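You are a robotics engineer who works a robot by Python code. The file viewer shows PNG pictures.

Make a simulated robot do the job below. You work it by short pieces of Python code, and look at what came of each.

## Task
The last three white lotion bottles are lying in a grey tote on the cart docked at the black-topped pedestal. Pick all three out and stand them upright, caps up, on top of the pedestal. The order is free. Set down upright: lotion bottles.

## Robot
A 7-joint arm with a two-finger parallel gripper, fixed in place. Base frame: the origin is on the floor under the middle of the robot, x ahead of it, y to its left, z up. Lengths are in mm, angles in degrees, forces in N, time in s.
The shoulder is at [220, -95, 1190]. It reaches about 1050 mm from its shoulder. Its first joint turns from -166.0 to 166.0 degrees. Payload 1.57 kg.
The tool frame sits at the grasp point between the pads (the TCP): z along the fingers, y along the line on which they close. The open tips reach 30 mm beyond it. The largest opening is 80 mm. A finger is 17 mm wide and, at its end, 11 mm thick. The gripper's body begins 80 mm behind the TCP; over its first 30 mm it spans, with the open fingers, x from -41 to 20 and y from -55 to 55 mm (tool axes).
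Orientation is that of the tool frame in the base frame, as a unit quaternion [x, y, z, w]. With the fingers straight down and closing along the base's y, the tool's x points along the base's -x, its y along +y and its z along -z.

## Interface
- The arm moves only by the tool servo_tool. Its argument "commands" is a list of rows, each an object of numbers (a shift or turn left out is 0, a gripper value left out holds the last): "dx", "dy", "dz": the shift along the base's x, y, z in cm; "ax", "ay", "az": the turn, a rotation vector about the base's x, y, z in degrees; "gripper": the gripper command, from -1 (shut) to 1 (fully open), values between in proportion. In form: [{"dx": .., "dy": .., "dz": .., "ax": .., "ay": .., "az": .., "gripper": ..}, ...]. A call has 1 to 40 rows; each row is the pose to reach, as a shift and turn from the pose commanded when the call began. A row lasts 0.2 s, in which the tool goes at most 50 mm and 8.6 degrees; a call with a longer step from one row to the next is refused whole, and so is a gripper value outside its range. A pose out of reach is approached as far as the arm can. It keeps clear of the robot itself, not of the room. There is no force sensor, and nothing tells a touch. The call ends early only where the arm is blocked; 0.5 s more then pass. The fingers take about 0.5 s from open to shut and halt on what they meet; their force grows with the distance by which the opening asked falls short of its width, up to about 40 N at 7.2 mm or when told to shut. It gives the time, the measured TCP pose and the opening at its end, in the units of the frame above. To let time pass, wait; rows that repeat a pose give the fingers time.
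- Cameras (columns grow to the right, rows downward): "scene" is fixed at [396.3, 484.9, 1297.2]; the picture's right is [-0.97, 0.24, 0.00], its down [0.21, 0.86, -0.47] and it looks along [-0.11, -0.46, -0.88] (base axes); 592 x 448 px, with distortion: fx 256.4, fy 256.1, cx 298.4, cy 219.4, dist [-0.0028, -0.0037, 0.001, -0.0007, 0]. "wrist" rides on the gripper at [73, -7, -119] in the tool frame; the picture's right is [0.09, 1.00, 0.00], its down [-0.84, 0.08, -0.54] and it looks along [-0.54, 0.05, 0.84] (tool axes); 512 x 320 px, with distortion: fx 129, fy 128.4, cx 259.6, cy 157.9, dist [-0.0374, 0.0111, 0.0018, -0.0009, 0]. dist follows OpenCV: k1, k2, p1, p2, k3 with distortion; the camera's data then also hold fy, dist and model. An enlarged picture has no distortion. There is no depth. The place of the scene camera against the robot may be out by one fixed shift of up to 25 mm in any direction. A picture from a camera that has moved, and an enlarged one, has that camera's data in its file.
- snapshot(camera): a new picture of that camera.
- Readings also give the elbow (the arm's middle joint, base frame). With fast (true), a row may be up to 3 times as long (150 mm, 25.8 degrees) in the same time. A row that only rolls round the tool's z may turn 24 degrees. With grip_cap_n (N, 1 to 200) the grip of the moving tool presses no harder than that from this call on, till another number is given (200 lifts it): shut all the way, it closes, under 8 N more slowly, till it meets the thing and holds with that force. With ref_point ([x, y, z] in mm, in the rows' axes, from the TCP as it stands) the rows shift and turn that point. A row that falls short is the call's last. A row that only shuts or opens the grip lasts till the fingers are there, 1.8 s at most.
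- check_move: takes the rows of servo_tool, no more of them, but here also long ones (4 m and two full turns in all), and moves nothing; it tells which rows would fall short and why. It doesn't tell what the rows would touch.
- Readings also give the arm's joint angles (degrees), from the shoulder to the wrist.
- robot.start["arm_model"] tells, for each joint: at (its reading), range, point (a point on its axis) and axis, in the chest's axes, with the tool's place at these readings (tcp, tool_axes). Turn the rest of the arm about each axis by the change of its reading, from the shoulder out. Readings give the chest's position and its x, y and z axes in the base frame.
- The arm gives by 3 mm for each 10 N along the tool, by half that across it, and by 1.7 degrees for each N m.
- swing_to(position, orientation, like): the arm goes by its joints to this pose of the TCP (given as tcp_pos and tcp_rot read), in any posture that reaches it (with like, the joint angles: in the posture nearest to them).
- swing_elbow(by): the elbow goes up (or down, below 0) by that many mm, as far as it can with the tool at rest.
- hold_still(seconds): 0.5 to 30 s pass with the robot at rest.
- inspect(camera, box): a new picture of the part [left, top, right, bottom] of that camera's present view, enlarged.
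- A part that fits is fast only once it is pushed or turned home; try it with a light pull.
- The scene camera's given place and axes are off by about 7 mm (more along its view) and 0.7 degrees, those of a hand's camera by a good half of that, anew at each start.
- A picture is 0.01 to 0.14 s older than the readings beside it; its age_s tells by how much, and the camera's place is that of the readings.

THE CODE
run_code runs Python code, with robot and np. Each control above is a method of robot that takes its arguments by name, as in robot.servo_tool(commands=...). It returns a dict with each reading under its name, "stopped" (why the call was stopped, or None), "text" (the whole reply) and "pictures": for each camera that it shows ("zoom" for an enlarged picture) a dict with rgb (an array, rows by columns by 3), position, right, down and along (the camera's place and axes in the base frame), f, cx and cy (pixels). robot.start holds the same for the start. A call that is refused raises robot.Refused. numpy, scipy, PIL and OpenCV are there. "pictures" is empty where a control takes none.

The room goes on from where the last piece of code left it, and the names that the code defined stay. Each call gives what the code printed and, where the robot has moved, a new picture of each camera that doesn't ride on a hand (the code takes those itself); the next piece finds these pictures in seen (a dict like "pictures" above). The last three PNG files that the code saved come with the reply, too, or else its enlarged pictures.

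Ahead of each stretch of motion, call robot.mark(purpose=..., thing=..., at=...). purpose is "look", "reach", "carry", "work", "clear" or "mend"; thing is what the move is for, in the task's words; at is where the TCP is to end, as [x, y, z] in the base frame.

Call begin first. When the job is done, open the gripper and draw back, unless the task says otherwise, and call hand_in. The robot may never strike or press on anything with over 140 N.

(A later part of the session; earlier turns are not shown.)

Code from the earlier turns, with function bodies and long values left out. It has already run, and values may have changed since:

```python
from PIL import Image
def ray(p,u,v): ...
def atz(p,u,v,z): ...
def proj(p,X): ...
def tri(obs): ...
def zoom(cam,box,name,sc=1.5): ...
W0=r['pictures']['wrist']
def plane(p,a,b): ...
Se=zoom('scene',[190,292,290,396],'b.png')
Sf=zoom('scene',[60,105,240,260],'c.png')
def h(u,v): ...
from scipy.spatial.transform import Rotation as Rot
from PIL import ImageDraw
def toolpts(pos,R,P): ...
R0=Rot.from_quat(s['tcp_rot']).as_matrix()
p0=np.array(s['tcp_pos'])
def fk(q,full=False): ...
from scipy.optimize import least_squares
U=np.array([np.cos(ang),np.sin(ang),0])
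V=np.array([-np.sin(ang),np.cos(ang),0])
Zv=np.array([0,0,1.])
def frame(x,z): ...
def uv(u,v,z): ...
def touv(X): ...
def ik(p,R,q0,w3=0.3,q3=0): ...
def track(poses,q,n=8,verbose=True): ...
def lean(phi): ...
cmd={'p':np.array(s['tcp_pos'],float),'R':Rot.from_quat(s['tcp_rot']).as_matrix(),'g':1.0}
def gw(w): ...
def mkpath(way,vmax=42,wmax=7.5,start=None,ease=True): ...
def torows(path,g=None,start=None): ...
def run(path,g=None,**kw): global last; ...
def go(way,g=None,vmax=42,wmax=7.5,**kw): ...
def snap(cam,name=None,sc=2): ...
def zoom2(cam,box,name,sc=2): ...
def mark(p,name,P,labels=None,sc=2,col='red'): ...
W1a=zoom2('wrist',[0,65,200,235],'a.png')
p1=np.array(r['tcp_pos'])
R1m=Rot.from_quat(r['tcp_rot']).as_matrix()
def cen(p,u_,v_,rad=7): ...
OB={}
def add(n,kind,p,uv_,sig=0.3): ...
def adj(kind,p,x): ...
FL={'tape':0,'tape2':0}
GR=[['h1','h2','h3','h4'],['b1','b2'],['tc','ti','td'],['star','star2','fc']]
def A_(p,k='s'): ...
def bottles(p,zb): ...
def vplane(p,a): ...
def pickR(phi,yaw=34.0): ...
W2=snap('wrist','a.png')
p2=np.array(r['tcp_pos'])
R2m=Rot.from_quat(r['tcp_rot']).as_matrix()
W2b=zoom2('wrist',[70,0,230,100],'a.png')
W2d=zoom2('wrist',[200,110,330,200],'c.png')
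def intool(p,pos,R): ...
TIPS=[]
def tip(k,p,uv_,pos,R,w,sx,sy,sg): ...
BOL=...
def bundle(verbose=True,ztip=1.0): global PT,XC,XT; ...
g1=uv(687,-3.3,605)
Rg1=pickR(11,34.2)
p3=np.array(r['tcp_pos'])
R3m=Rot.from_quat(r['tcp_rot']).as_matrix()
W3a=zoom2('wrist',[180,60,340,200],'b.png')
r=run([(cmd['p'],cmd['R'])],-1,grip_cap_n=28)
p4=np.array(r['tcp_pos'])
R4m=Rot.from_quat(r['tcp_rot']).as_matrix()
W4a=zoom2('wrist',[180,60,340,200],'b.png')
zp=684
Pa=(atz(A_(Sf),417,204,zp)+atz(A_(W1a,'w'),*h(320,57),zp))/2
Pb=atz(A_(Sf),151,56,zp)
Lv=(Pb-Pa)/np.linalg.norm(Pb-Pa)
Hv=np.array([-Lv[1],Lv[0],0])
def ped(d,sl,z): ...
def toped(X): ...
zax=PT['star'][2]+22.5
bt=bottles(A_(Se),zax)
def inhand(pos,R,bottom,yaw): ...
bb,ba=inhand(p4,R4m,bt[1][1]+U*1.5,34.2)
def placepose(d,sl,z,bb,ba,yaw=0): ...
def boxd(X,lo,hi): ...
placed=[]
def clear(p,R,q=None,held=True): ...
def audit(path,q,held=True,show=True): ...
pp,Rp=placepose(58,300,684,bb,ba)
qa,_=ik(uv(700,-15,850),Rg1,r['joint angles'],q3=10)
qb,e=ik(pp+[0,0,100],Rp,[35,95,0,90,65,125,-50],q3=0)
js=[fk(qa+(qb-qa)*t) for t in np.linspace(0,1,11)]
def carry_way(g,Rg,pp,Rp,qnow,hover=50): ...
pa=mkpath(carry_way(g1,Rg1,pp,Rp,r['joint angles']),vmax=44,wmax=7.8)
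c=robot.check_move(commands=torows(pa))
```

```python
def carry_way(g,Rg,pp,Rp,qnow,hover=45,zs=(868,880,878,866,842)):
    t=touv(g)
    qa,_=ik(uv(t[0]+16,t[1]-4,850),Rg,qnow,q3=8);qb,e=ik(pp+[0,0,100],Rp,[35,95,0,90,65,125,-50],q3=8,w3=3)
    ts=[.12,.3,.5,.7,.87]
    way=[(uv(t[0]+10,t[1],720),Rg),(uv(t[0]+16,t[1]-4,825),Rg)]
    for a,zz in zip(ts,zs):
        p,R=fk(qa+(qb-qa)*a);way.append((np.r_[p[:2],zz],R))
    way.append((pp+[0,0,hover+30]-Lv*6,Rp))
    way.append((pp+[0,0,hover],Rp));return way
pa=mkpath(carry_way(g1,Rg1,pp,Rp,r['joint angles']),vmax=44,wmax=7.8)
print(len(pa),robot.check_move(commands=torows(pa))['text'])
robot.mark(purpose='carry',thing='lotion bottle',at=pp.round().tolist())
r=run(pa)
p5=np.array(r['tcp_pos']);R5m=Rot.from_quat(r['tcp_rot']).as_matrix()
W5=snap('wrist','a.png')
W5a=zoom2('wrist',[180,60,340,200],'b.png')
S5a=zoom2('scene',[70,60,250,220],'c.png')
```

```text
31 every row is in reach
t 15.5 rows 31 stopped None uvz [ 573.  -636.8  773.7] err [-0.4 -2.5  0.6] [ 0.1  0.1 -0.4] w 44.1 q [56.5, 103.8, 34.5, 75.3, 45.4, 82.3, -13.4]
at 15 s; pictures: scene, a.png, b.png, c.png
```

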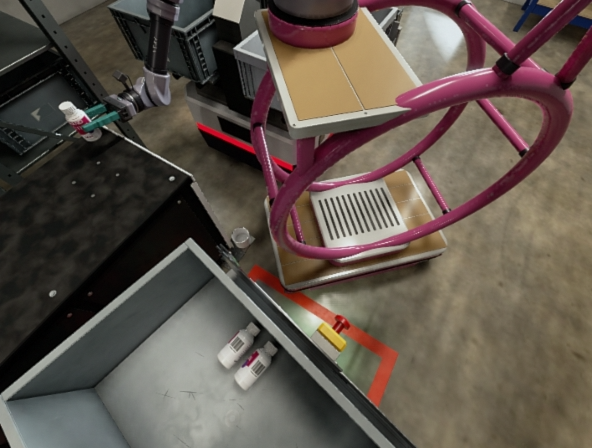

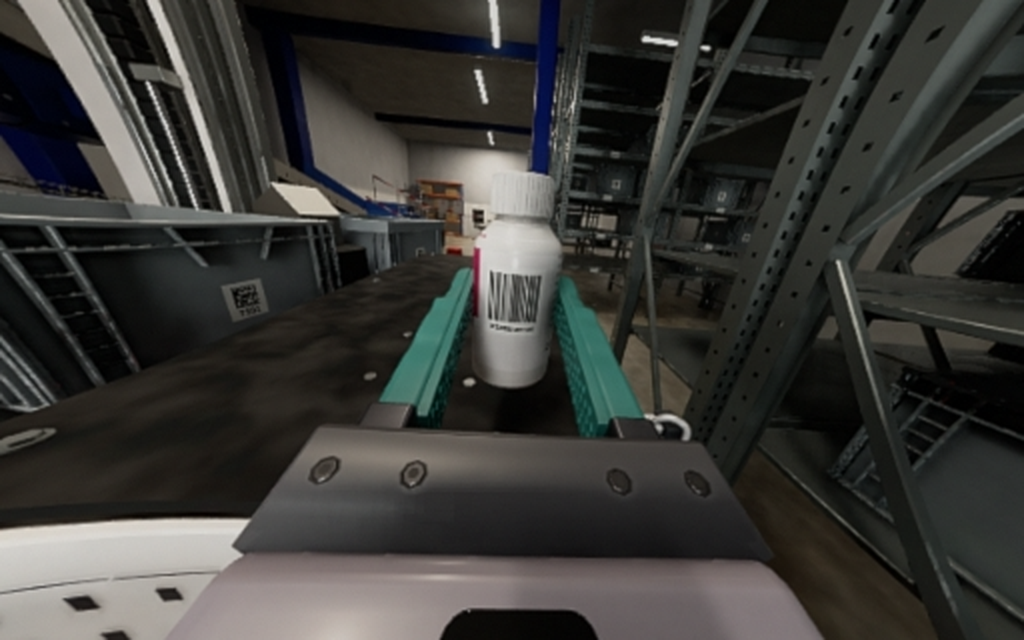

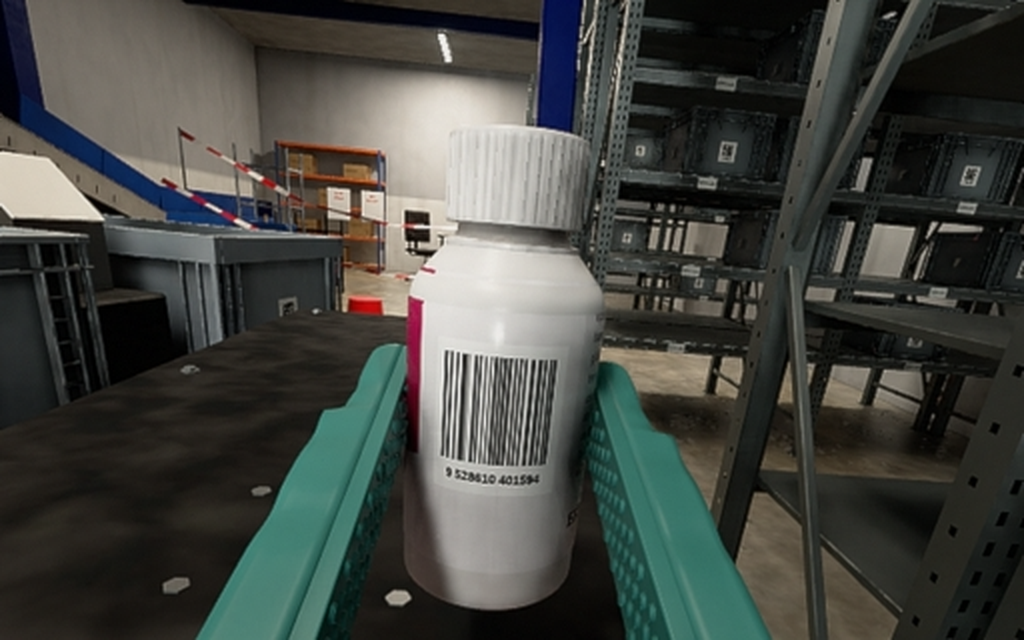

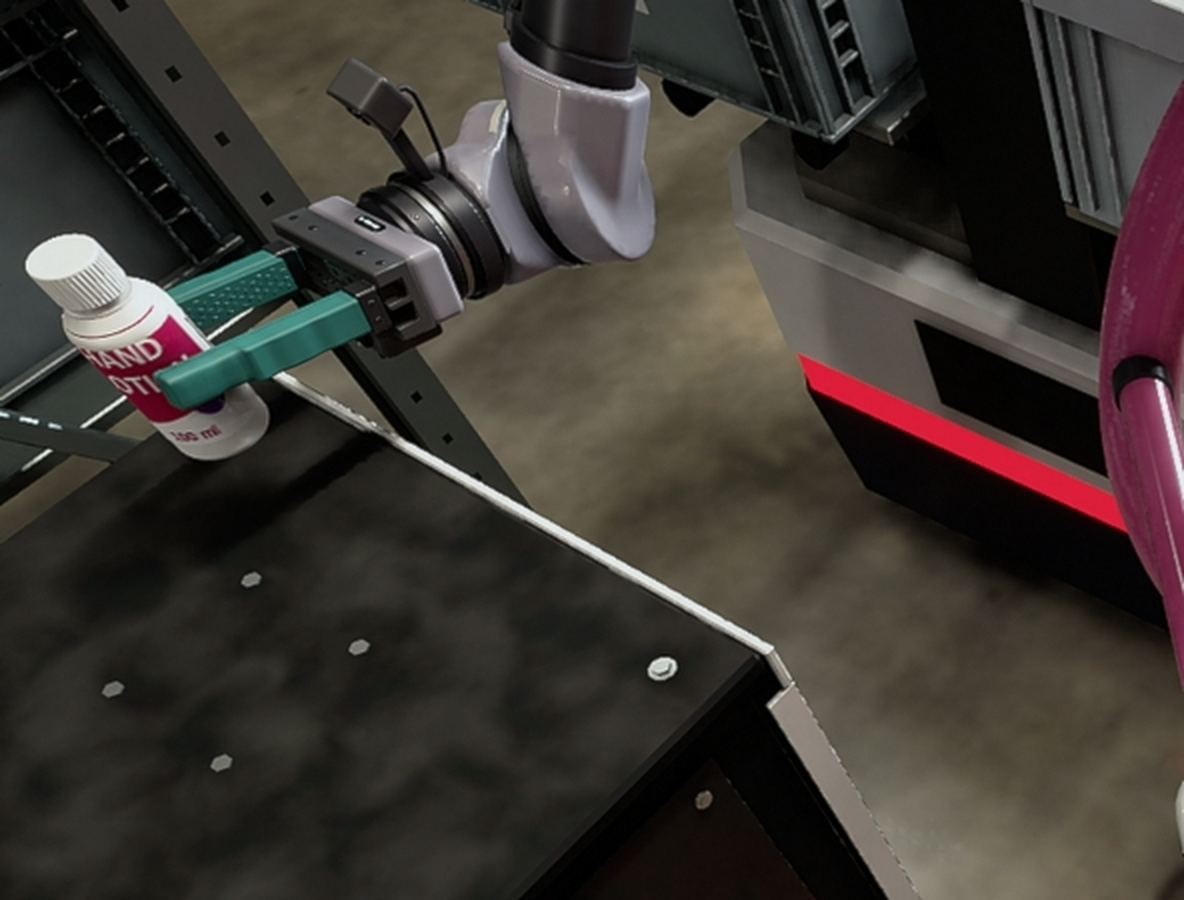

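```python
for n,b in [('h1',(176,585)),('h2',(398,597)),('h4',(262,491))]:
    add(n,'w',W5a,cen(W5a,*h(*b),rad=12),.25)
add('b3','w',W5a,h(190,370),.5)
for n,b in [('h1',(359,647)),('h2',(251,579)),('h3',(112,689)),('h4',(221,763))]:
    add(n,'s',S5a,cen(S5a,*h(*b),rad=11),.3)
bundle(False,10);bundle(False)
W5b=zoom2('wrist',[0,180,160,320],'a.png')
S5b=zoom2('scene',[65,75,165,160],'b.png')
for k in ('P',):
    print('edge inner',[toped(atz(A_(W5,'w'),*h(*q),PT['h1'][2])) for q in[(0,527),(245,517)]])
    print('edge scene',[toped(atz(A_(S5a),*h(*q),PT['h1'][2])) for q in[(772,648),(530,511),(766,656),(526,519)]])
P=[bb,bb+ba*107,[0,-22,30],[-41,0,-80],[-41,-55,-80],[20,-55,-80],[-20,-55,-80],[73,-7,-119]]
mark(A_(S5b),'c.png',toolpts(p5,R5m,P),[np.round(x).tolist() for x in P])
```

```text
cam [-7.71, 3.69, -12.49, 0.36, -0.14, 0.44, 3.27, 0.01, 6.41, 0.13, 0.14, 0.43] 
sd [1.22, 0.93, 1.28, 0.1, 0.1, 0.09, 0.16, 0.51, 1.06, 0.07, 0.06, 0.08] cost 49.89223712884718 216 tool [  2.2   8.1  27.8  21.3  33.8  18.7 -91.8   0.6]
b1 uvz [ 514.6 -382.9  683.7] sd [1.4 1.6 1.7] res [[0.1, 0.0], [-0.0, 0.0]]
h1 uvz [ 614.6 -510.4  684.1] sd [0.8 0.9 0.8] res [[0.1, 0.0], [-0.0, -0.0], [0.1, -0.1], [0.1, 0.1]]
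ti uvz [ 607.5 -111.7  780.9] sd [0.7 1.  1.2] res [[-0.2, 0.2], [1.0, -0.5], [-0.5, 0.0]]
star uvz [823.9  61.1 570.8] sd [1.  0.8 1.9] res [[0.3, 0.2], [-0.4, -0.3], [-0.2, 0.2]]
c12 uvz [665.4   6.4 613. ] sd [0.6 0.5 2.2] res [[-0.0, 0.1], [-0.1, -0.1], [0.1, -0.0]]
c22 uvz [665.7  82.5 611.3] sd [0.6 0.7 1.3] res [[-0.0, 0.1], [-0.1, 0.0], [0.0, -0.1]]
c31 uvz [666.4 132.9 613.8] sd [0.7 0.8 2. ] res [[-0.1, 0.1], [0.0, -0.1]]
b3 uvz [ 892.1 -309.   683.8] sd [1.4 1.1 1.4] res [[0.2, -0.4], [0.3, 0.9], [0.8, -0.0]]
tips [[0.1, 0.3], [0.0, 0.2], [0.0, 0.1], [-0.1, 0.2], [-0.2, -0.8], [-0.1, -0.7], [0.0, 0.3], [0.2, -0.0], [0.3, 0.3], [-0.0, -0.3], [0.0, -0.0]]
cam [-7.85, 3.83, -13.28, 0.33, -0.16, 0.48, 3.22, -0.17, 6.84, 0.12, 0.15, 0.38] 
sd [1.2, 0.92, 1.11, 0.09, 0.1, 0.09, 0.15, 0.48, 0.95, 0.07, 0.06, 0.07] cost 50.81470799139154 216 tool [  2.4   8.1  28.6  21.1  33.9  18.7 -91.3   0.4]
b1 uvz [ 515.  -383.   683.3] sd [1.3 1.6 1.7] res [[0.0, 0.0], [-0.0, 0.0]]
h1 uvz [ 615.1 -510.2  683.9] sd [0.8 0.8 0.7] res [[0.1, 0.0], [-0.0, 0.0], [0.1, -0.0], [0.1, 0.1]]
ti uvz [ 607.6 -111.6  780.6] sd [0.6 0.9 1.2] res [[-0.2, 0.2], [1.0, -0.5], [-0.5, 0.0]]
star uvz [823.8  61.2 570.5] sd [1.  0.8 1.9] res [[0.2, 0.2], [-0.4, -0.3], [-0.2, 0.2]]
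c12 uvz [665.4   6.4 612.5] sd [0.5 0.5 2.1] res [[-0.0, 0.1], [-0.1, -0.1], [0.1, 0.0]]
c22 uvz [665.6  82.5 610.9] sd [0.5 0.7 1.2] res [[-0.0, 0.1], [-0.1, 0.0], [0.0, -0.0]]
c31 uvz [666.3 132.8 613.4] sd [0.7 0.7 2. ] res [[-0.1, 0.1], [0.0, -0.1]]
b3 uvz [ 892.4 -308.8  683.5] sd [1.4 1.  1.4] res [[0.2, -0.4], [0.3, 1.0], [0.7, 0.0]]
tips [[0.1, 0.3], [0.0, 0.1], [0.1, 0.1], [-0.1, 0.2], [-0.2, -0.8], [-0.1, -0.7], [0.1, 0.3], [0.2, -0.0], [0.3, 0.3], [-0.1, -0.2], [-0.0, 0.1]]
edge inner [array([  0.1,  97.7, 683.9]), array([ -0.6, 185.2, 683.9])]
edge scene [array([ -0.1,   1. , 683.9]), array([ -1.5, 180.1, 683.9]), array([  5.4,   0.1, 683.9]), array([  3.7, 177.6, 683.9])]
at 15 s; pictures: a.png, b.png, c.png
```

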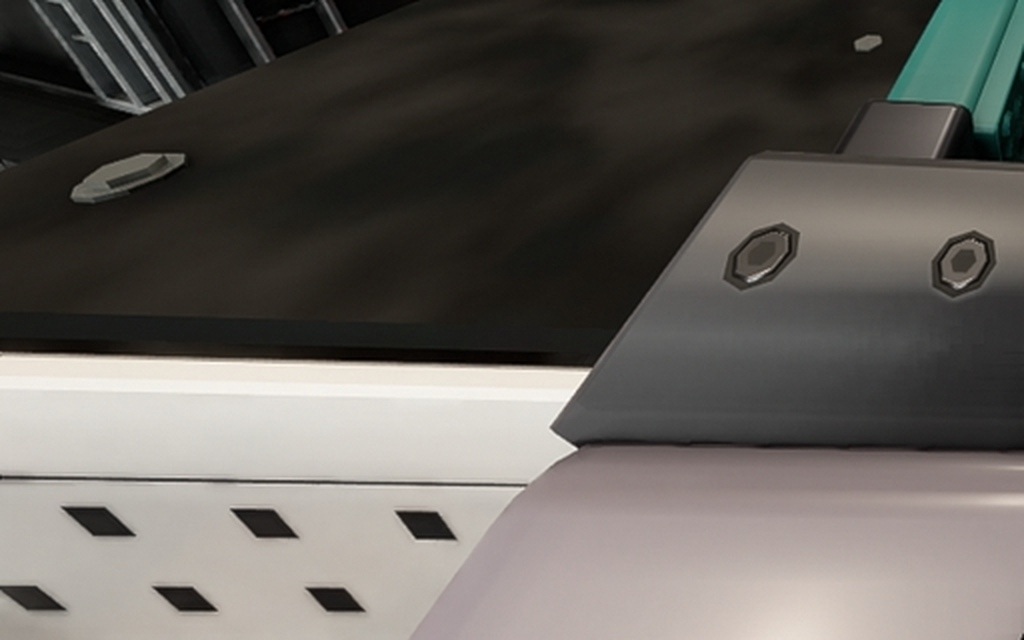

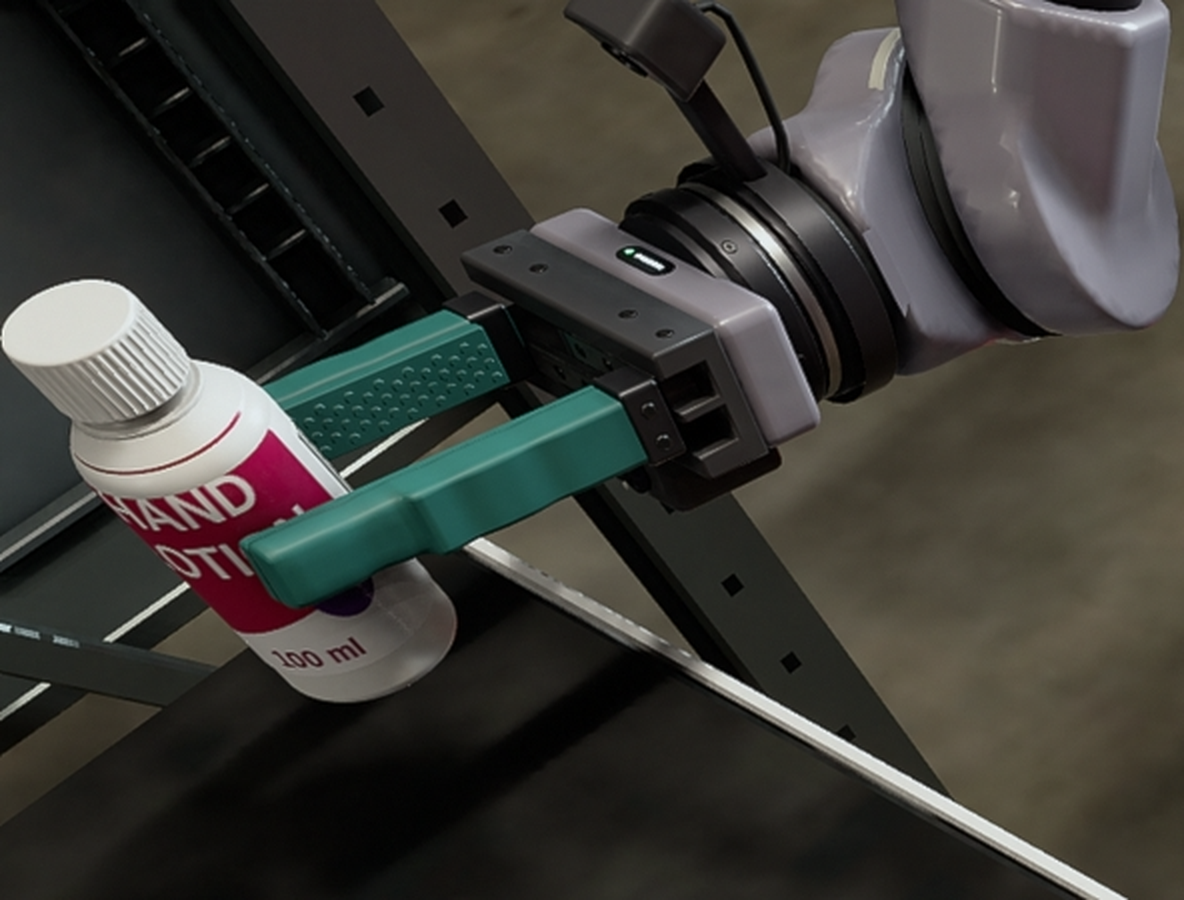

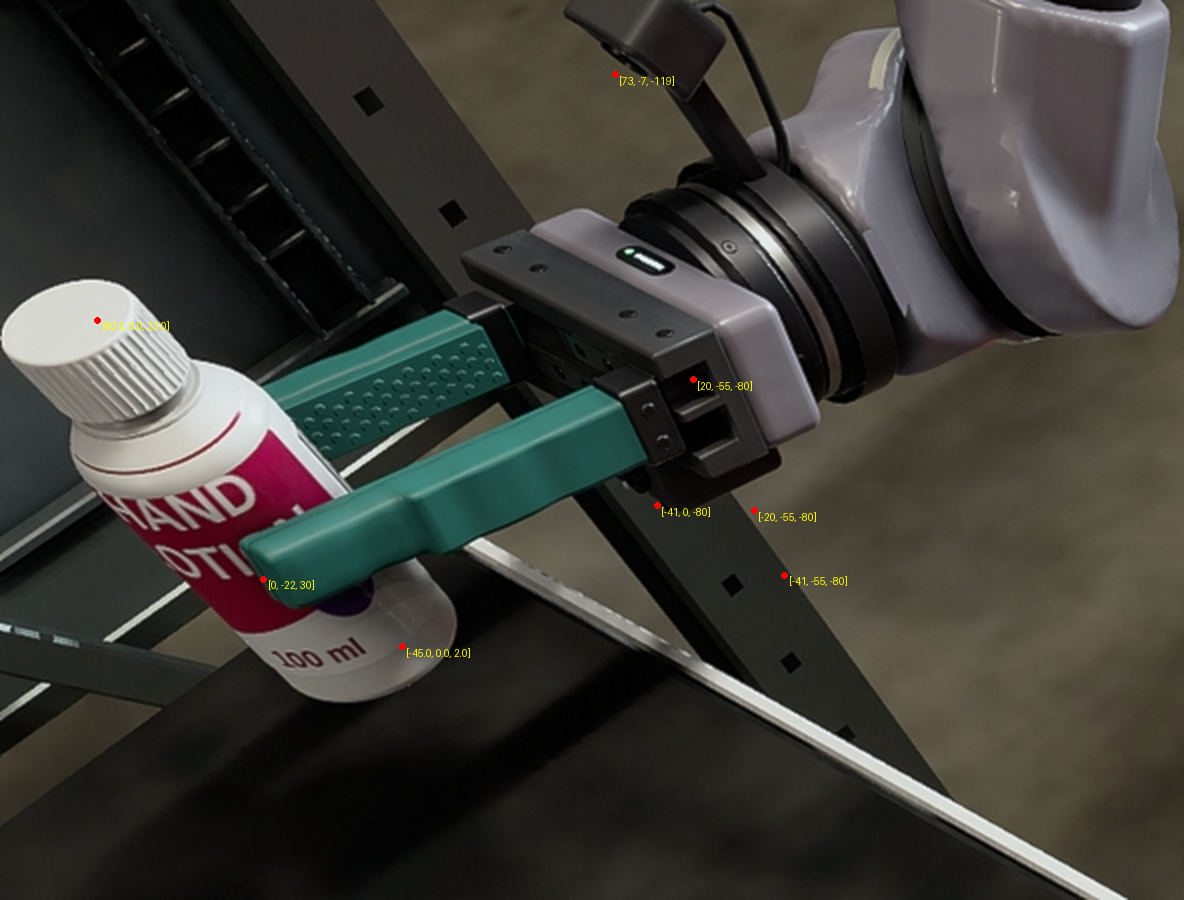

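```python
def rings(bb,ba,prof=((0,19),(4,22.3),(76,22.3),(90,15.3),(107,15.3))):
    e1=np.cross(ba,[0,1,0]);e1/=np.linalg.norm(e1);e2=np.cross(ba,e1);th=np.linspace(0,2*np.pi,73)
    return [bb+ba*t+rr*(np.outer(np.cos(th),e1)+np.outer(np.sin(th),e2)) for t,rr in prof]
def overlay(p,name,curves,sc=2):
    im=Image.fromarray(p['rgb']);im=im.resize((im.width*sc,im.height*sc),Image.LANCZOS);d=ImageDraw.Draw(im)
    for c in curves: d.line([tuple(x) for x in (proj(p,c)+.5)*sc-.5],fill=(0,255,0),width=1)
    im.save(name)
S5c=zoom2('scene',[45,90,115,150],None)
cur=[toolpts(p5,R5m,c) for c in rings(bb,ba)]
overlay(A_(S5c),'a.png',cur);overlay(A_(W5a,'w'),'b.png',cur)
overlay(A_(Se),'c.png',[toolpts(p4,R4m,c) for c in rings(bb,ba)])
```

```text
at 15 s; pictures: a.png, b.png, c.png
```

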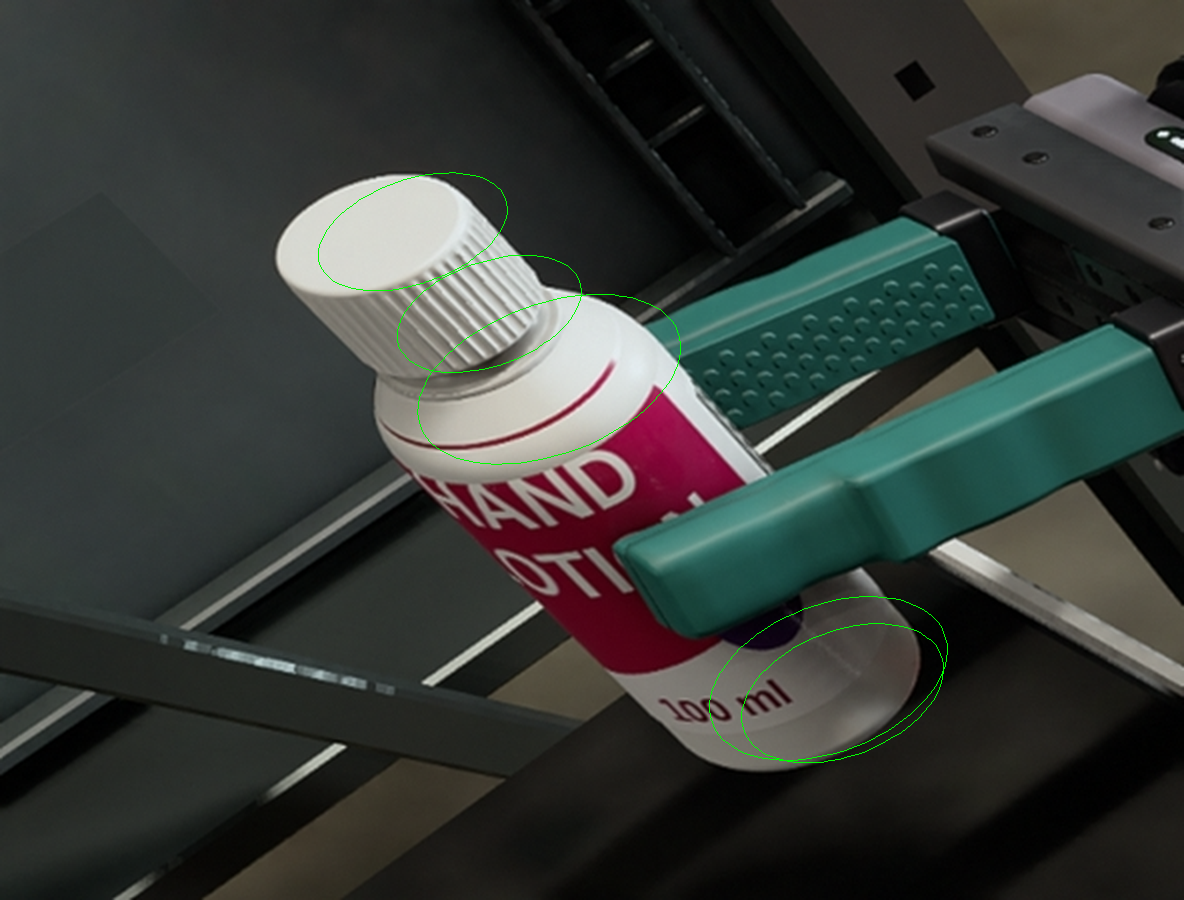

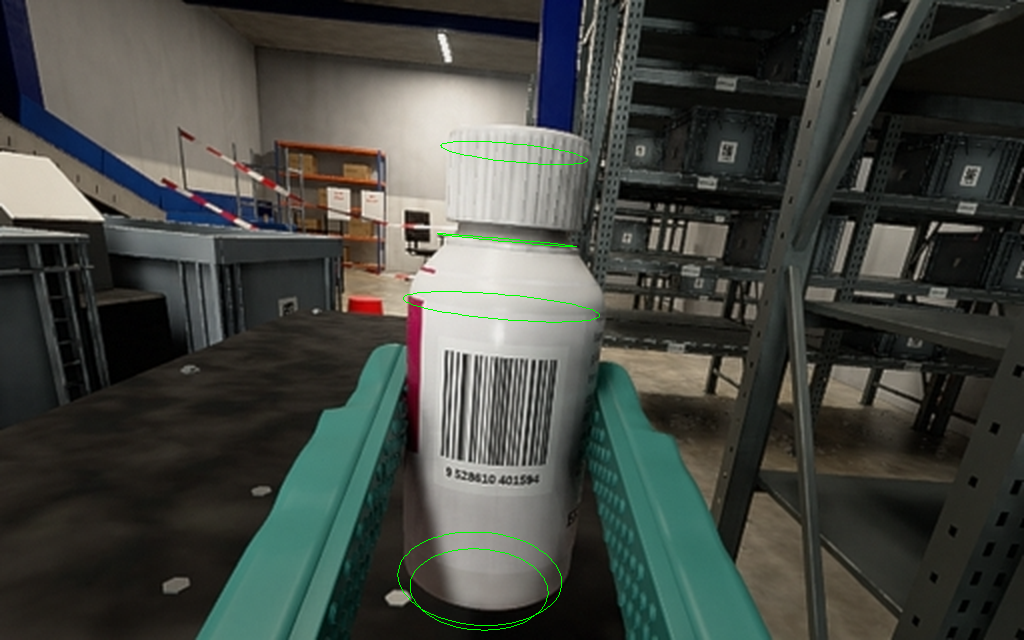

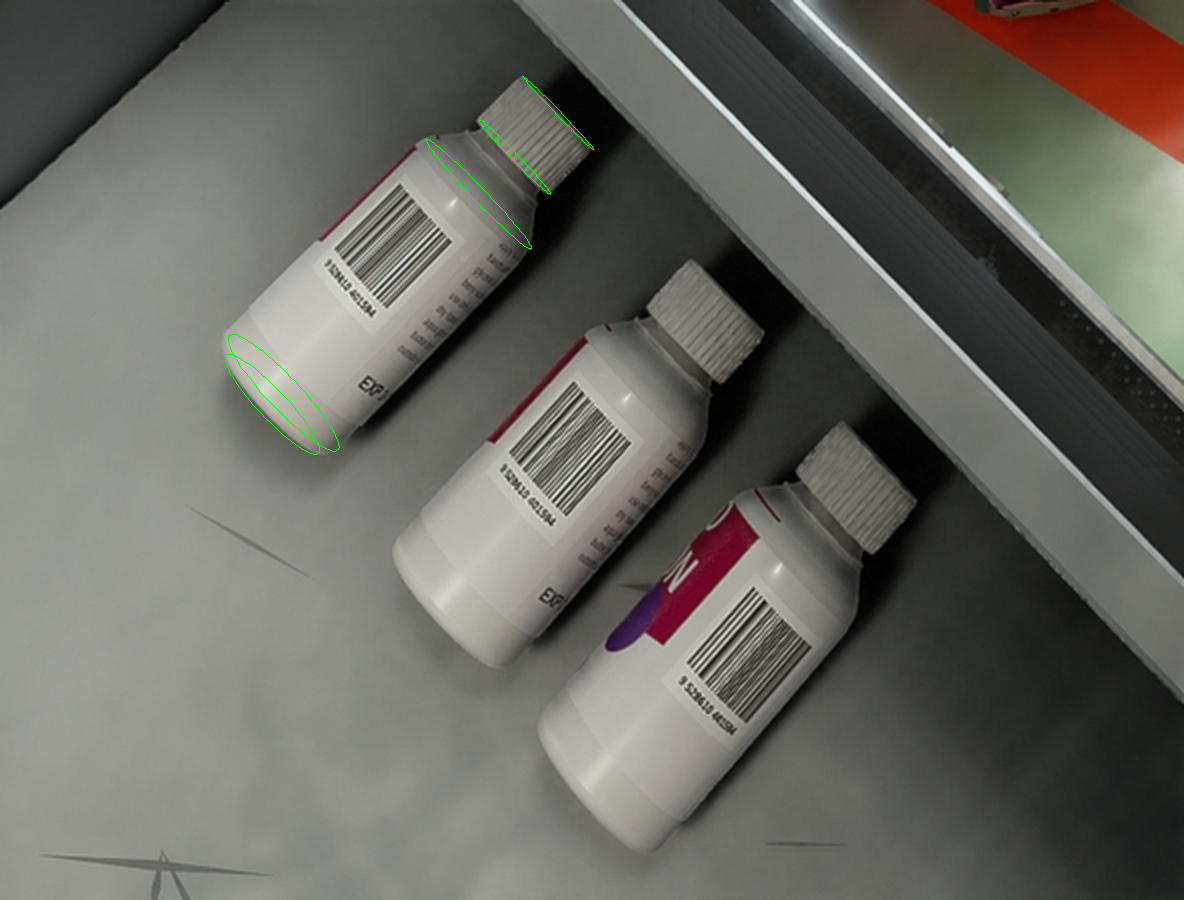

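```python
np.set_printoptions(precision=2,suppress=True)
for nm,p,pos,R in [('0',W0,p0,R0),('1',W1a,p1,R1m),('2',W2,p2,R2m),('2d',W2d,p2,R2m),('3',W3a,p3,R3m),('4',W4a,p4,R4m),('5',W5,p5,R5m),('5a',W5a,p5,R5m),('5b',W5b,p5,R5m)]:
    t=intool(p,pos,R);print(nm,t['position'],t['along'].round(4).tolist(),t['right'].round(4).tolist())
rr=robot.snapshot(camera='wrist');print(rr.keys(),rr['text']);print(r['text'])
```

```text
0 [  71.18   -7.46 -119.54] [-0.5376, 0.0489, 0.8418] [0.0903, 0.996, -0.0003]
1 [  72.74   -8.37 -120.46] [-0.5393, 0.0501, 0.8407] [0.0929, 0.9957, 0.0003]
2 [  73.42   -7.72 -119.85] [-0.5418, 0.0491, 0.8391] [0.0907, 0.9959, 0.0002]
2d [  73.42   -7.72 -119.85] [-0.5418, 0.0491, 0.8391] [0.0907, 0.9959, 0.0002]
3 [  72.29   -8.96 -119.42] [-0.5404, 0.0523, 0.8397] [0.0958, 0.9954, -0.0002]
4 [  72.17   -8.85 -119.52] [-0.5375, 0.0495, 0.8418] [0.0901, 0.9959, -0.001]
5 [  74.45   -6.11 -117.3 ] [-0.5365, 0.0486, 0.8425] [0.0931, 0.9957, 0.0018]
5a [  74.45   -6.11 -117.3 ] [-0.5365, 0.0486, 0.8425] [0.0931, 0.9957, 0.0018]
5b [  74.45   -6.11 -117.3 ] [-0.5365, 0.0486, 0.8425] [0.0931, 0.9957, 0.0018]
dict_keys(['stopped', 'text', 'taken', 'pictures']) taken
t: 15.5
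tcp_pos: [830.0, -211.9, 773.7]
tcp_rot: [0.587, 0.241, 0.714, -0.296]
gripper_width: 44.1
joint angles: [56.5, 103.8, 34.5, 75.3, 45.4, 82.3, -13.4]
elbow: [467.7, -423.5, 1051.7]
joints allow a turn about the tool's z of: [210.0, -180.0]
chest position: [222.1, -1.0, 1189.2]
chest axes: [[1.0, -0.0002, -0.001], [0.0002, 1.0, 0.0015], [0.001, -0.0015, 1.0]]
at 15 s; pictures: none, as the robot has not moved
```

```python
POSES={0:(W0,p0,R0),1:(W1a,p1,R1m),2:(W2,p2,R2m),3:(W3a,p3,R3m),4:(W4a,p4,R4m),5:(W5,p5,R5m)}
def Aof(p): return np.stack([p['right'],p['down'],p['along']],1)
Mt=np.array([72.8,-7.4,-119.3]);MR=Rot.from_matrix([R.T@Aof(p) for p,pos,R in POSES.values()]).mean().as_matrix()
def pose_avg(p,pos,R):
    Rc=Aof(p)@MR.T;Ra=Rot.from_matrix([Rc,R]).mean().as_matrix();return (p['position']-Ra@Mt+pos)/2,Ra
def which(p):
    for i,(q,_,_) in POSES.items():
        if np.allclose(q['position'],p['position'],atol=1e-6): return i
def whichp(pos):
    for i,(_,q,_) in POSES.items():
        if np.allclose(q,pos): return i
def pj(p,X):
    c=(np.atleast_2d(X)-p['position'])@Aof(p);x=c[:,0]/c[:,2];y=c[:,1]/c[:,2]
    if p.get('dist') is not None:
        k1,k2,a,b,k3=p['dist'];r2=x*x+y*y;f=1+k1*r2+k2*r2*r2;x,y=x*f+2*a*x*y+b*(r2+2*x*x),y*f+a*(r2+2*y*y)+2*b*x*y
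    return np.stack([x*p['f']+p['cx'],y*p.get('fy',p['f'])+p['cy']],1)
def wcam(p,T,x):
    p=dict(p);pos,R=T;p['position']=pos+R@(Mt+MR@x[6:9]);p['right'],p['down'],p['along']=(R@MR@Rot.from_rotvec(np.radians(x[9:12])).as_matrix()).T;return p
for uv_,sx,sy in [((241,543),1,-1)]: tip('s',S5b,h(*uv_),p5,R5m,44.1,sx,sy,.5)
BOL+=[('s',S5b,h(665,333),p5,R5m,-1,0),('s',S5b,h(628,314),p5,R5m,-1,1),('s',S5b,h(539,267),p5,R5m,1,1),('s',S5b,h(502,249),p5,R5m,1,0)]
# held bottle 1: points in the tool frame; (kind, picture, uv, pose, axial, sigma)
def bundle2():
    global XC,PT,XT,TP,XB
    names=list(OB);X0=np.array([PT[n] if n in PT else tri([(o[1],o[2],o[3]) for o in OB[n]])[0] for n in names]);NT=8;ids=list(POSES);NP=6*len(ids)
    T0={i:pose_avg(*POSES[i]) for i in ids}
    wi={id(o[1]):which(o[1]) for n in names for o in OB[n] if o[0]=='w'}
    def un(x):
        TP={i:(T0[i][0]+d[:3],Rot.from_rotvec(np.radians(d[3:])).as_matrix()@T0[i][1]) for i,d in zip(ids,x[20:20+NP].reshape(-1,6))}
        return TP,dict(zip(names,x[20+NP:].reshape(-1,3)))
    def f(x):
        TP,X=un(x);T=x[12:20];cache={}
        def rs(k,p,Xw,uv_):
            if id(p) not in cache: cache[id(p)]=adj('s',p,x) if k=='s' else wcam(p,TP[which(p)],x)
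            return (pj(cache[id(p)],Xw)[0]-uv_)/(p['f']/(256.4 if k=='s' else 129))
        res=[x[0:3]/13,x[3:6]/.5,x[6:9]/[2.5,2.5,4],x[9:12]/.35,(x[20:20+NP].reshape(-1,6)/[.9,.9,.9,.12,.12,.12]).ravel()]
        res.append([(T[0]-1)/2.5,(T[1]-8.2)/.5,(T[2]-29.7)/1,T[7]/.5,(T[3]-20.3)/.7])
        for n in names:
            for k,p,u_,v_,sg in OB[n]: res.append(rs(k,p,X[n],[u_,v_])/sg)
            if n in FL: res.append([(X[n][2]-FL[n])/3])
        for g in GR:
            zz=np.array([X[n][2] for n in g if n in X]);res.append((zz-zz.mean())/.7)
        for k,p,uv_,pos,R,w,sx,sy,sg in TIPS:
            pos,R=TP[whichp(pos)];res.append(rs(k,p,pos+R@[sx*T[1]+T[7],sy*(w+T[0])/2,T[2]],uv_)/sg)
        for k,p,uv_,pos,R,sy,i in BOL:
            pos,R=TP[whichp(pos)];res.append(rs(k,p,pos+R@[T[3],sy*T[4+i],T[6]],uv_)/(.5 if k=='w' else .25))
        return np.concatenate(res)
    o=least_squares(f,np.r_[XC,XT,np.zeros(NP),X0.ravel()],loss='soft_l1',f_scale=2,max_nfev=15)
    XC=o.x[:12];XT=o.x[12:20];TP,PT=un(o.x)
    print('cam',XC,'cost',o.cost,'tool',XT);print(o.x[20:20+NP].reshape(-1,6))
    for n in('b1','h1','h2','h3','h4','b3','ti','star','c11','c12','c13','c14','c22','c31'): print(n,touv(PT[n]))
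bundle2()
cur=[toolpts(*TP[5],c) for c in rings(bb,ba)]
overlay(A_(S5c),'a.png',cur);overlay(wcam(W5a,TP[5],XC),'b.png',cur)
```

```text
cam [ -3.61   4.35 -12.58   0.33   0.18   0.35   2.67   0.63   7.54   0.28
   0.21   0.35] cost 34.352778726623974 tool [  2.01   8.1   28.76  19.92  33.62  18.55 -90.46   0.24]
[[-0.3   0.09 -0.12 -0.03 -0.01  0.02]
 [-0.15 -0.04 -0.34 -0.06  0.06 -0.1 ]
 [ 0.64  0.24  0.72  0.04 -0.02  0.05]
 [-0.12 -0.31  0.16 -0.02 -0.    0.03]
 [ 0.    0.    0.    0.   -0.   -0.  ]
 [-0.02  0.01 -0.3   0.03 -0.01 -0.01]]
b1 [ 514.36 -382.93  682.04]
h1 [ 614.3  -510.09  682.14]
h2 [ 630.69 -593.6   682.29]
h3 [ 714.6  -578.95  681.49]
h4 [ 699.21 -500.13  678.08]
b3 [ 891.94 -308.04  682.3 ]
ti [ 608.33 -113.59  778.54]
star [823.96  61.21 569.18]
c11 [666.5  -17.12 607.67]
c12 [665.72   6.4  611.29]
c13 [689.88   7.02 610.44]
c14 [690.29 -16.18 613.62]
c22 [665.8   82.56 610.39]
c31 [666.79 132.91 612.84]
at 15 s; pictures: a.png, b.png
```

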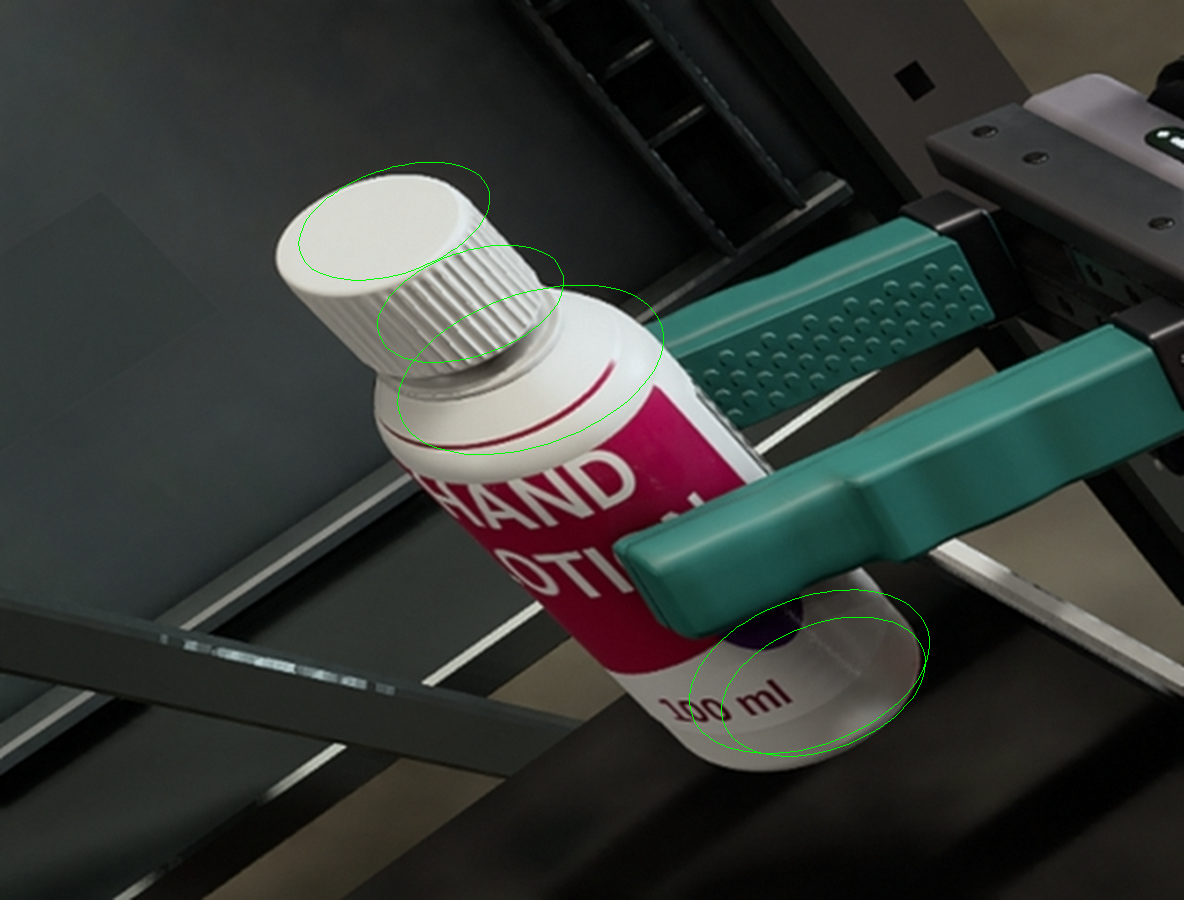

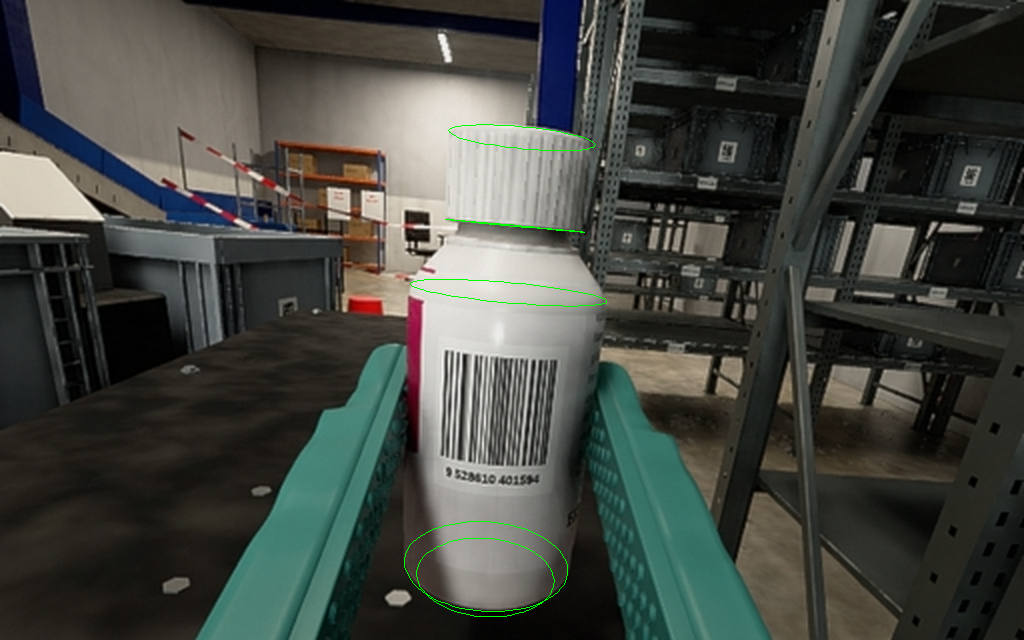

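```python
bundle2()
bb=bb+np.cross(ba,[0,1,0])*3.0
print('bottom now',toped(TP[5][0]+TP[5][1]@bb),'axis',TP[5][1]@ba)
ZP=np.mean([PT[n][2] for n in('h1','h2','h3','h4')]);print(ZP)
tgt=cmd['p']+[0,0,-47.5]
robot.mark(purpose='carry',thing='lotion bottle',at=tgt.round().tolist())
c0=cmd['p'].copy()
r=run([(c0+[0,0,-d],Rp) for d in(14,30,40,45,47.5)])
p6=np.array(r['tcp_pos']);R6m=Rot.from_quat(r['tcp_rot']).as_matrix()
W6a=zoom2('wrist',[180,60,340,200],'b.png')
S6=zoom2('scene',[55,90,155,170],'a.png')
W6b=zoom2('wrist',[220,160,290,210],'c.png')
```

```text
cam [ -3.61   4.35 -12.58   0.33   0.18   0.35   2.67   0.63   7.54   0.28
   0.21   0.35] cost 34.35277872651784 tool [  2.01   8.1   28.76  19.92  33.62  18.55 -90.46   0.24]
[[-0.3   0.09 -0.12 -0.03 -0.01  0.02]
 [-0.15 -0.04 -0.34 -0.06  0.06 -0.1 ]
 [ 0.64  0.24  0.72  0.04 -0.02  0.05]
 [-0.12 -0.31  0.16 -0.02 -0.    0.03]
 [ 0.    0.   -0.   -0.    0.    0.  ]
 [-0.02  0.01 -0.3   0.03 -0.01 -0.01]]
b1 [ 514.36 -382.93  682.04]
h1 [ 614.3  -510.09  682.14]
h2 [ 630.69 -593.6   682.29]
h3 [ 714.6  -578.95  681.49]
h4 [ 699.21 -500.13  678.08]
b3 [ 891.94 -308.04  682.3 ]
ti [ 608.33 -113.59  778.54]
star [823.96  61.21 569.18]
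c11 [666.5  -17.12 607.67]
c12 [665.72   6.4  611.29]
c13 [689.88   7.02 610.44]
c14 [690.29 -16.18 613.62]
c22 [665.8   82.56 610.39]
c31 [666.79 132.91 612.84]
bottom now [ 59.88 302.01 730.39] axis [ 0. -0.  1.]
680.9986273080667
t 17.6 rows 5 stopped None uvz [ 574.53 -635.34  728.6 ] err [ 0.1  -0.39  2.97] [ 0.12  0.1  -0.01] w 44.1 q [54.2, 109.4, 33.7, 66.6, 42.5, 85.7, -12.6]
at 18 s; pictures: scene, b.png, a.png, c.png
```

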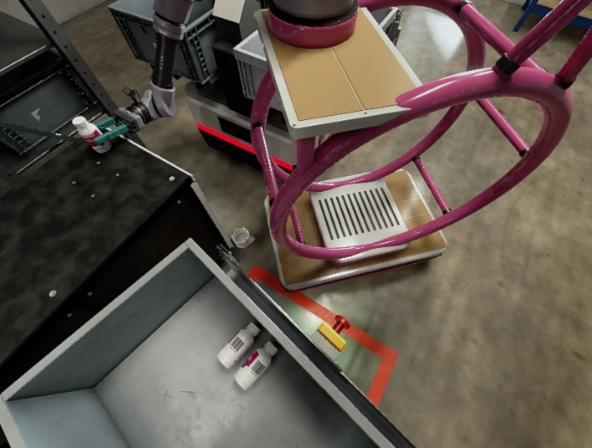

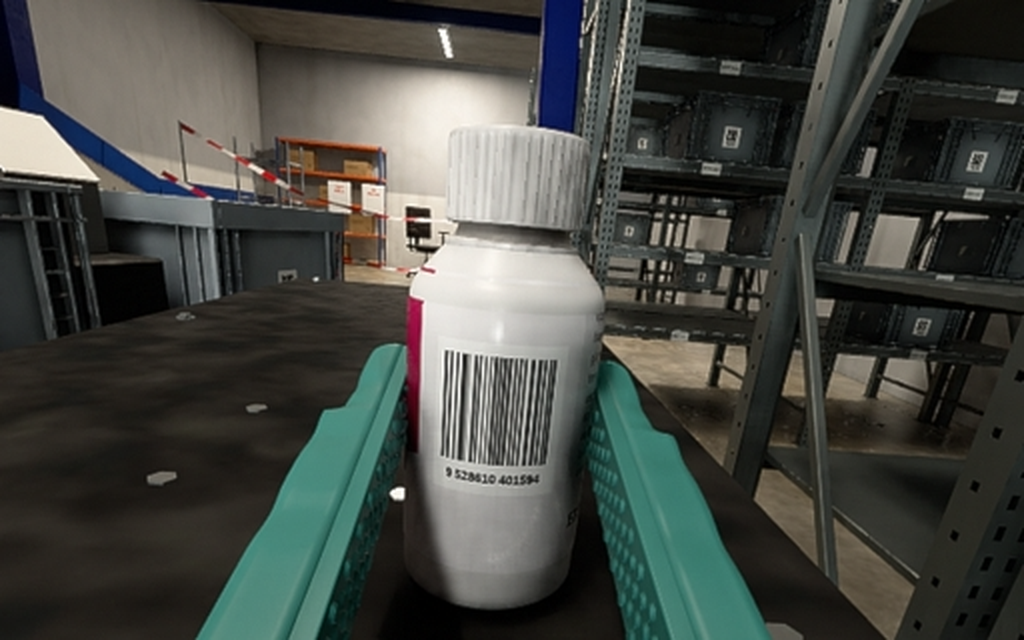

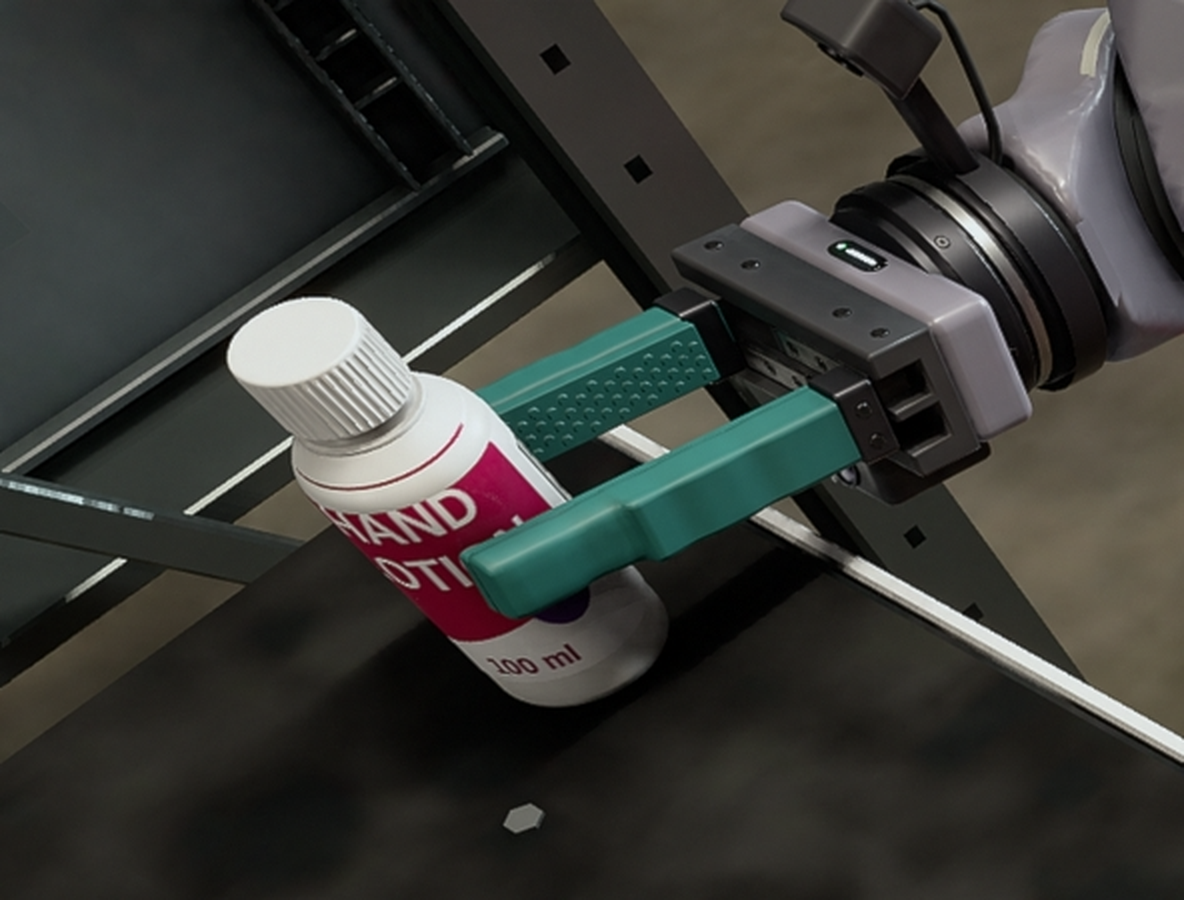

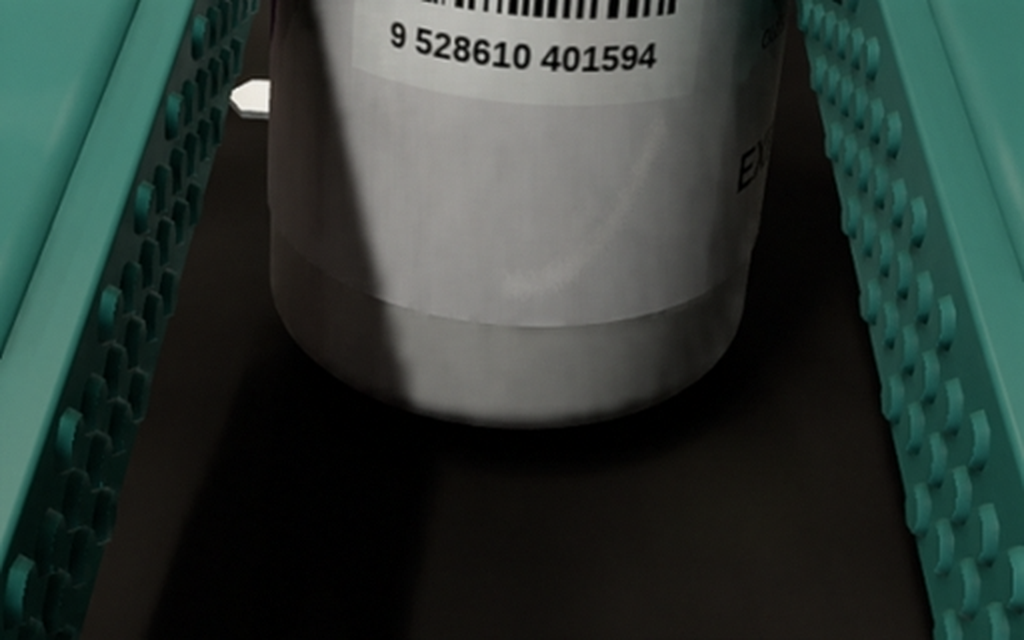

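```python
POSES[6]=(W6a,p6,R6m)
for n,b in [('h1',(161,479)),('h4',(256,408))]: add(n,'w',W6a,cen(W6a,*h(*b),rad=12),.25)
add('b3','w',W6a,h(185,316),.5)
BOL+=[('s',S6,h(880,332),p6,R6m,-1,0),('s',S6,h(841,313),p6,R6m,-1,1),('s',S6,h(750,264),p6,R6m,1,1),('s',S6,h(713,245),p6,R6m,1,0)]
bundle2()
print('pose5',TP[5][0],'pose6',TP[6][0],'cmd',cmd['p'],'cam-based',W6a['position']-R6m@Mt)
print('bottom now',toped(TP[6][0]+TP[6][1]@bb),(TP[6][1]@ba).round(4).tolist())
for n in('h1','h4'):
    print(n,[ (np.round((pj(adj('s',p,XC) if k=='s' else wcam(p,TP[which(p)],XC),PT[n])[0]-[u_,v_]),1).tolist(),round(u_,1),round(v_,1)) for k,p,u_,v_,sg in OB[n]])
a=np.clip((W6b['rgb']/255.)**.4*255*1.2,0,255).astype('uint8');Image.fromarray(a).resize((1024,640)).save('c.png')
a=np.clip((S6['rgb']/255.)**.4*255*1.2,0,255).astype('uint8');Image.fromarray(a[200:450,130:460]).resize((1320,1000),Image.LANCZOS).save('a.png')
```

```text
cam [ -2.93   4.7  -12.82   0.28   0.26   0.37   2.63   0.71   7.52   0.33
   0.24   0.33] cost 52.594904729483034 tool [  2.06   8.1   28.85  19.84  33.65  18.57 -90.45   0.27]
[[-0.23 -0.   -0.12 -0.04 -0.01  0.02]
 [-0.11  0.04 -0.24 -0.07  0.05 -0.08]
 [ 0.58  0.28  0.68  0.03 -0.02  0.05]
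 [-0.32 -0.36  0.18 -0.02 -0.    0.03]
 [-0.    0.   -0.    0.    0.    0.  ]
 [-0.04  0.29 -0.12  0.06 -0.02  0.05]
 [ 0.15 -0.27 -0.26 -0.01  0.01 -0.12]]
b1 [ 514.44 -382.74  682.32]
h1 [ 614.49 -510.18  682.08]
h2 [ 630.85 -593.2   682.53]
h3 [ 714.42 -577.51  682.2 ]
h4 [ 698.15 -495.56  681.05]
b3 [ 891.45 -307.24  682.52]
ti [ 608.35 -113.49  778.66]
star [823.4   61.34 569.38]
c11 [666.24 -17.04 607.77]
c12 [665.46   6.46 611.39]
c13 [689.59   7.09 610.53]
c14 [690.01 -16.09 613.72]
c22 [665.49  82.58 610.5 ]
c31 [666.46 132.9  613.  ]
pose5 [ 830.99 -211.43  774.67] pose6 [ 831.75 -210.18  728.31] cmd [ 830.4  -209.41  725.63] cam-based [ 832.55 -209.87  728.51]
bottom now [ 61.41 301.43 684.18] [0.0017, -0.002, 1.0]
h1 [([0.3, 0.1], np.float64(203.1), np.float64(203.3)), ([-0.0, 0.1], np.float64(143.3), np.float64(146.0)), ([0.8, 0.4], np.float64(87.4), np.float64(292.1)), ([0.3, 0.2], np.float64(179.0), np.float64(323.1)), ([-0.5, -0.6], np.float64(80.1), np.float64(238.4))]
h4 [([-0.1, -0.0], np.float64(131.9), np.float64(263.2)), ([-0.2, -0.1], np.float64(192.8), np.float64(187.6)), ([-5.4, -2.5], np.float64(137.8), np.float64(249.0)), ([0.1, 0.1], np.float64(110.2), np.float64(381.0)), ([1.5, 0.7], np.float64(127.6), np.float64(203.4))]
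at 18 s; pictures: c.png, a.png
```

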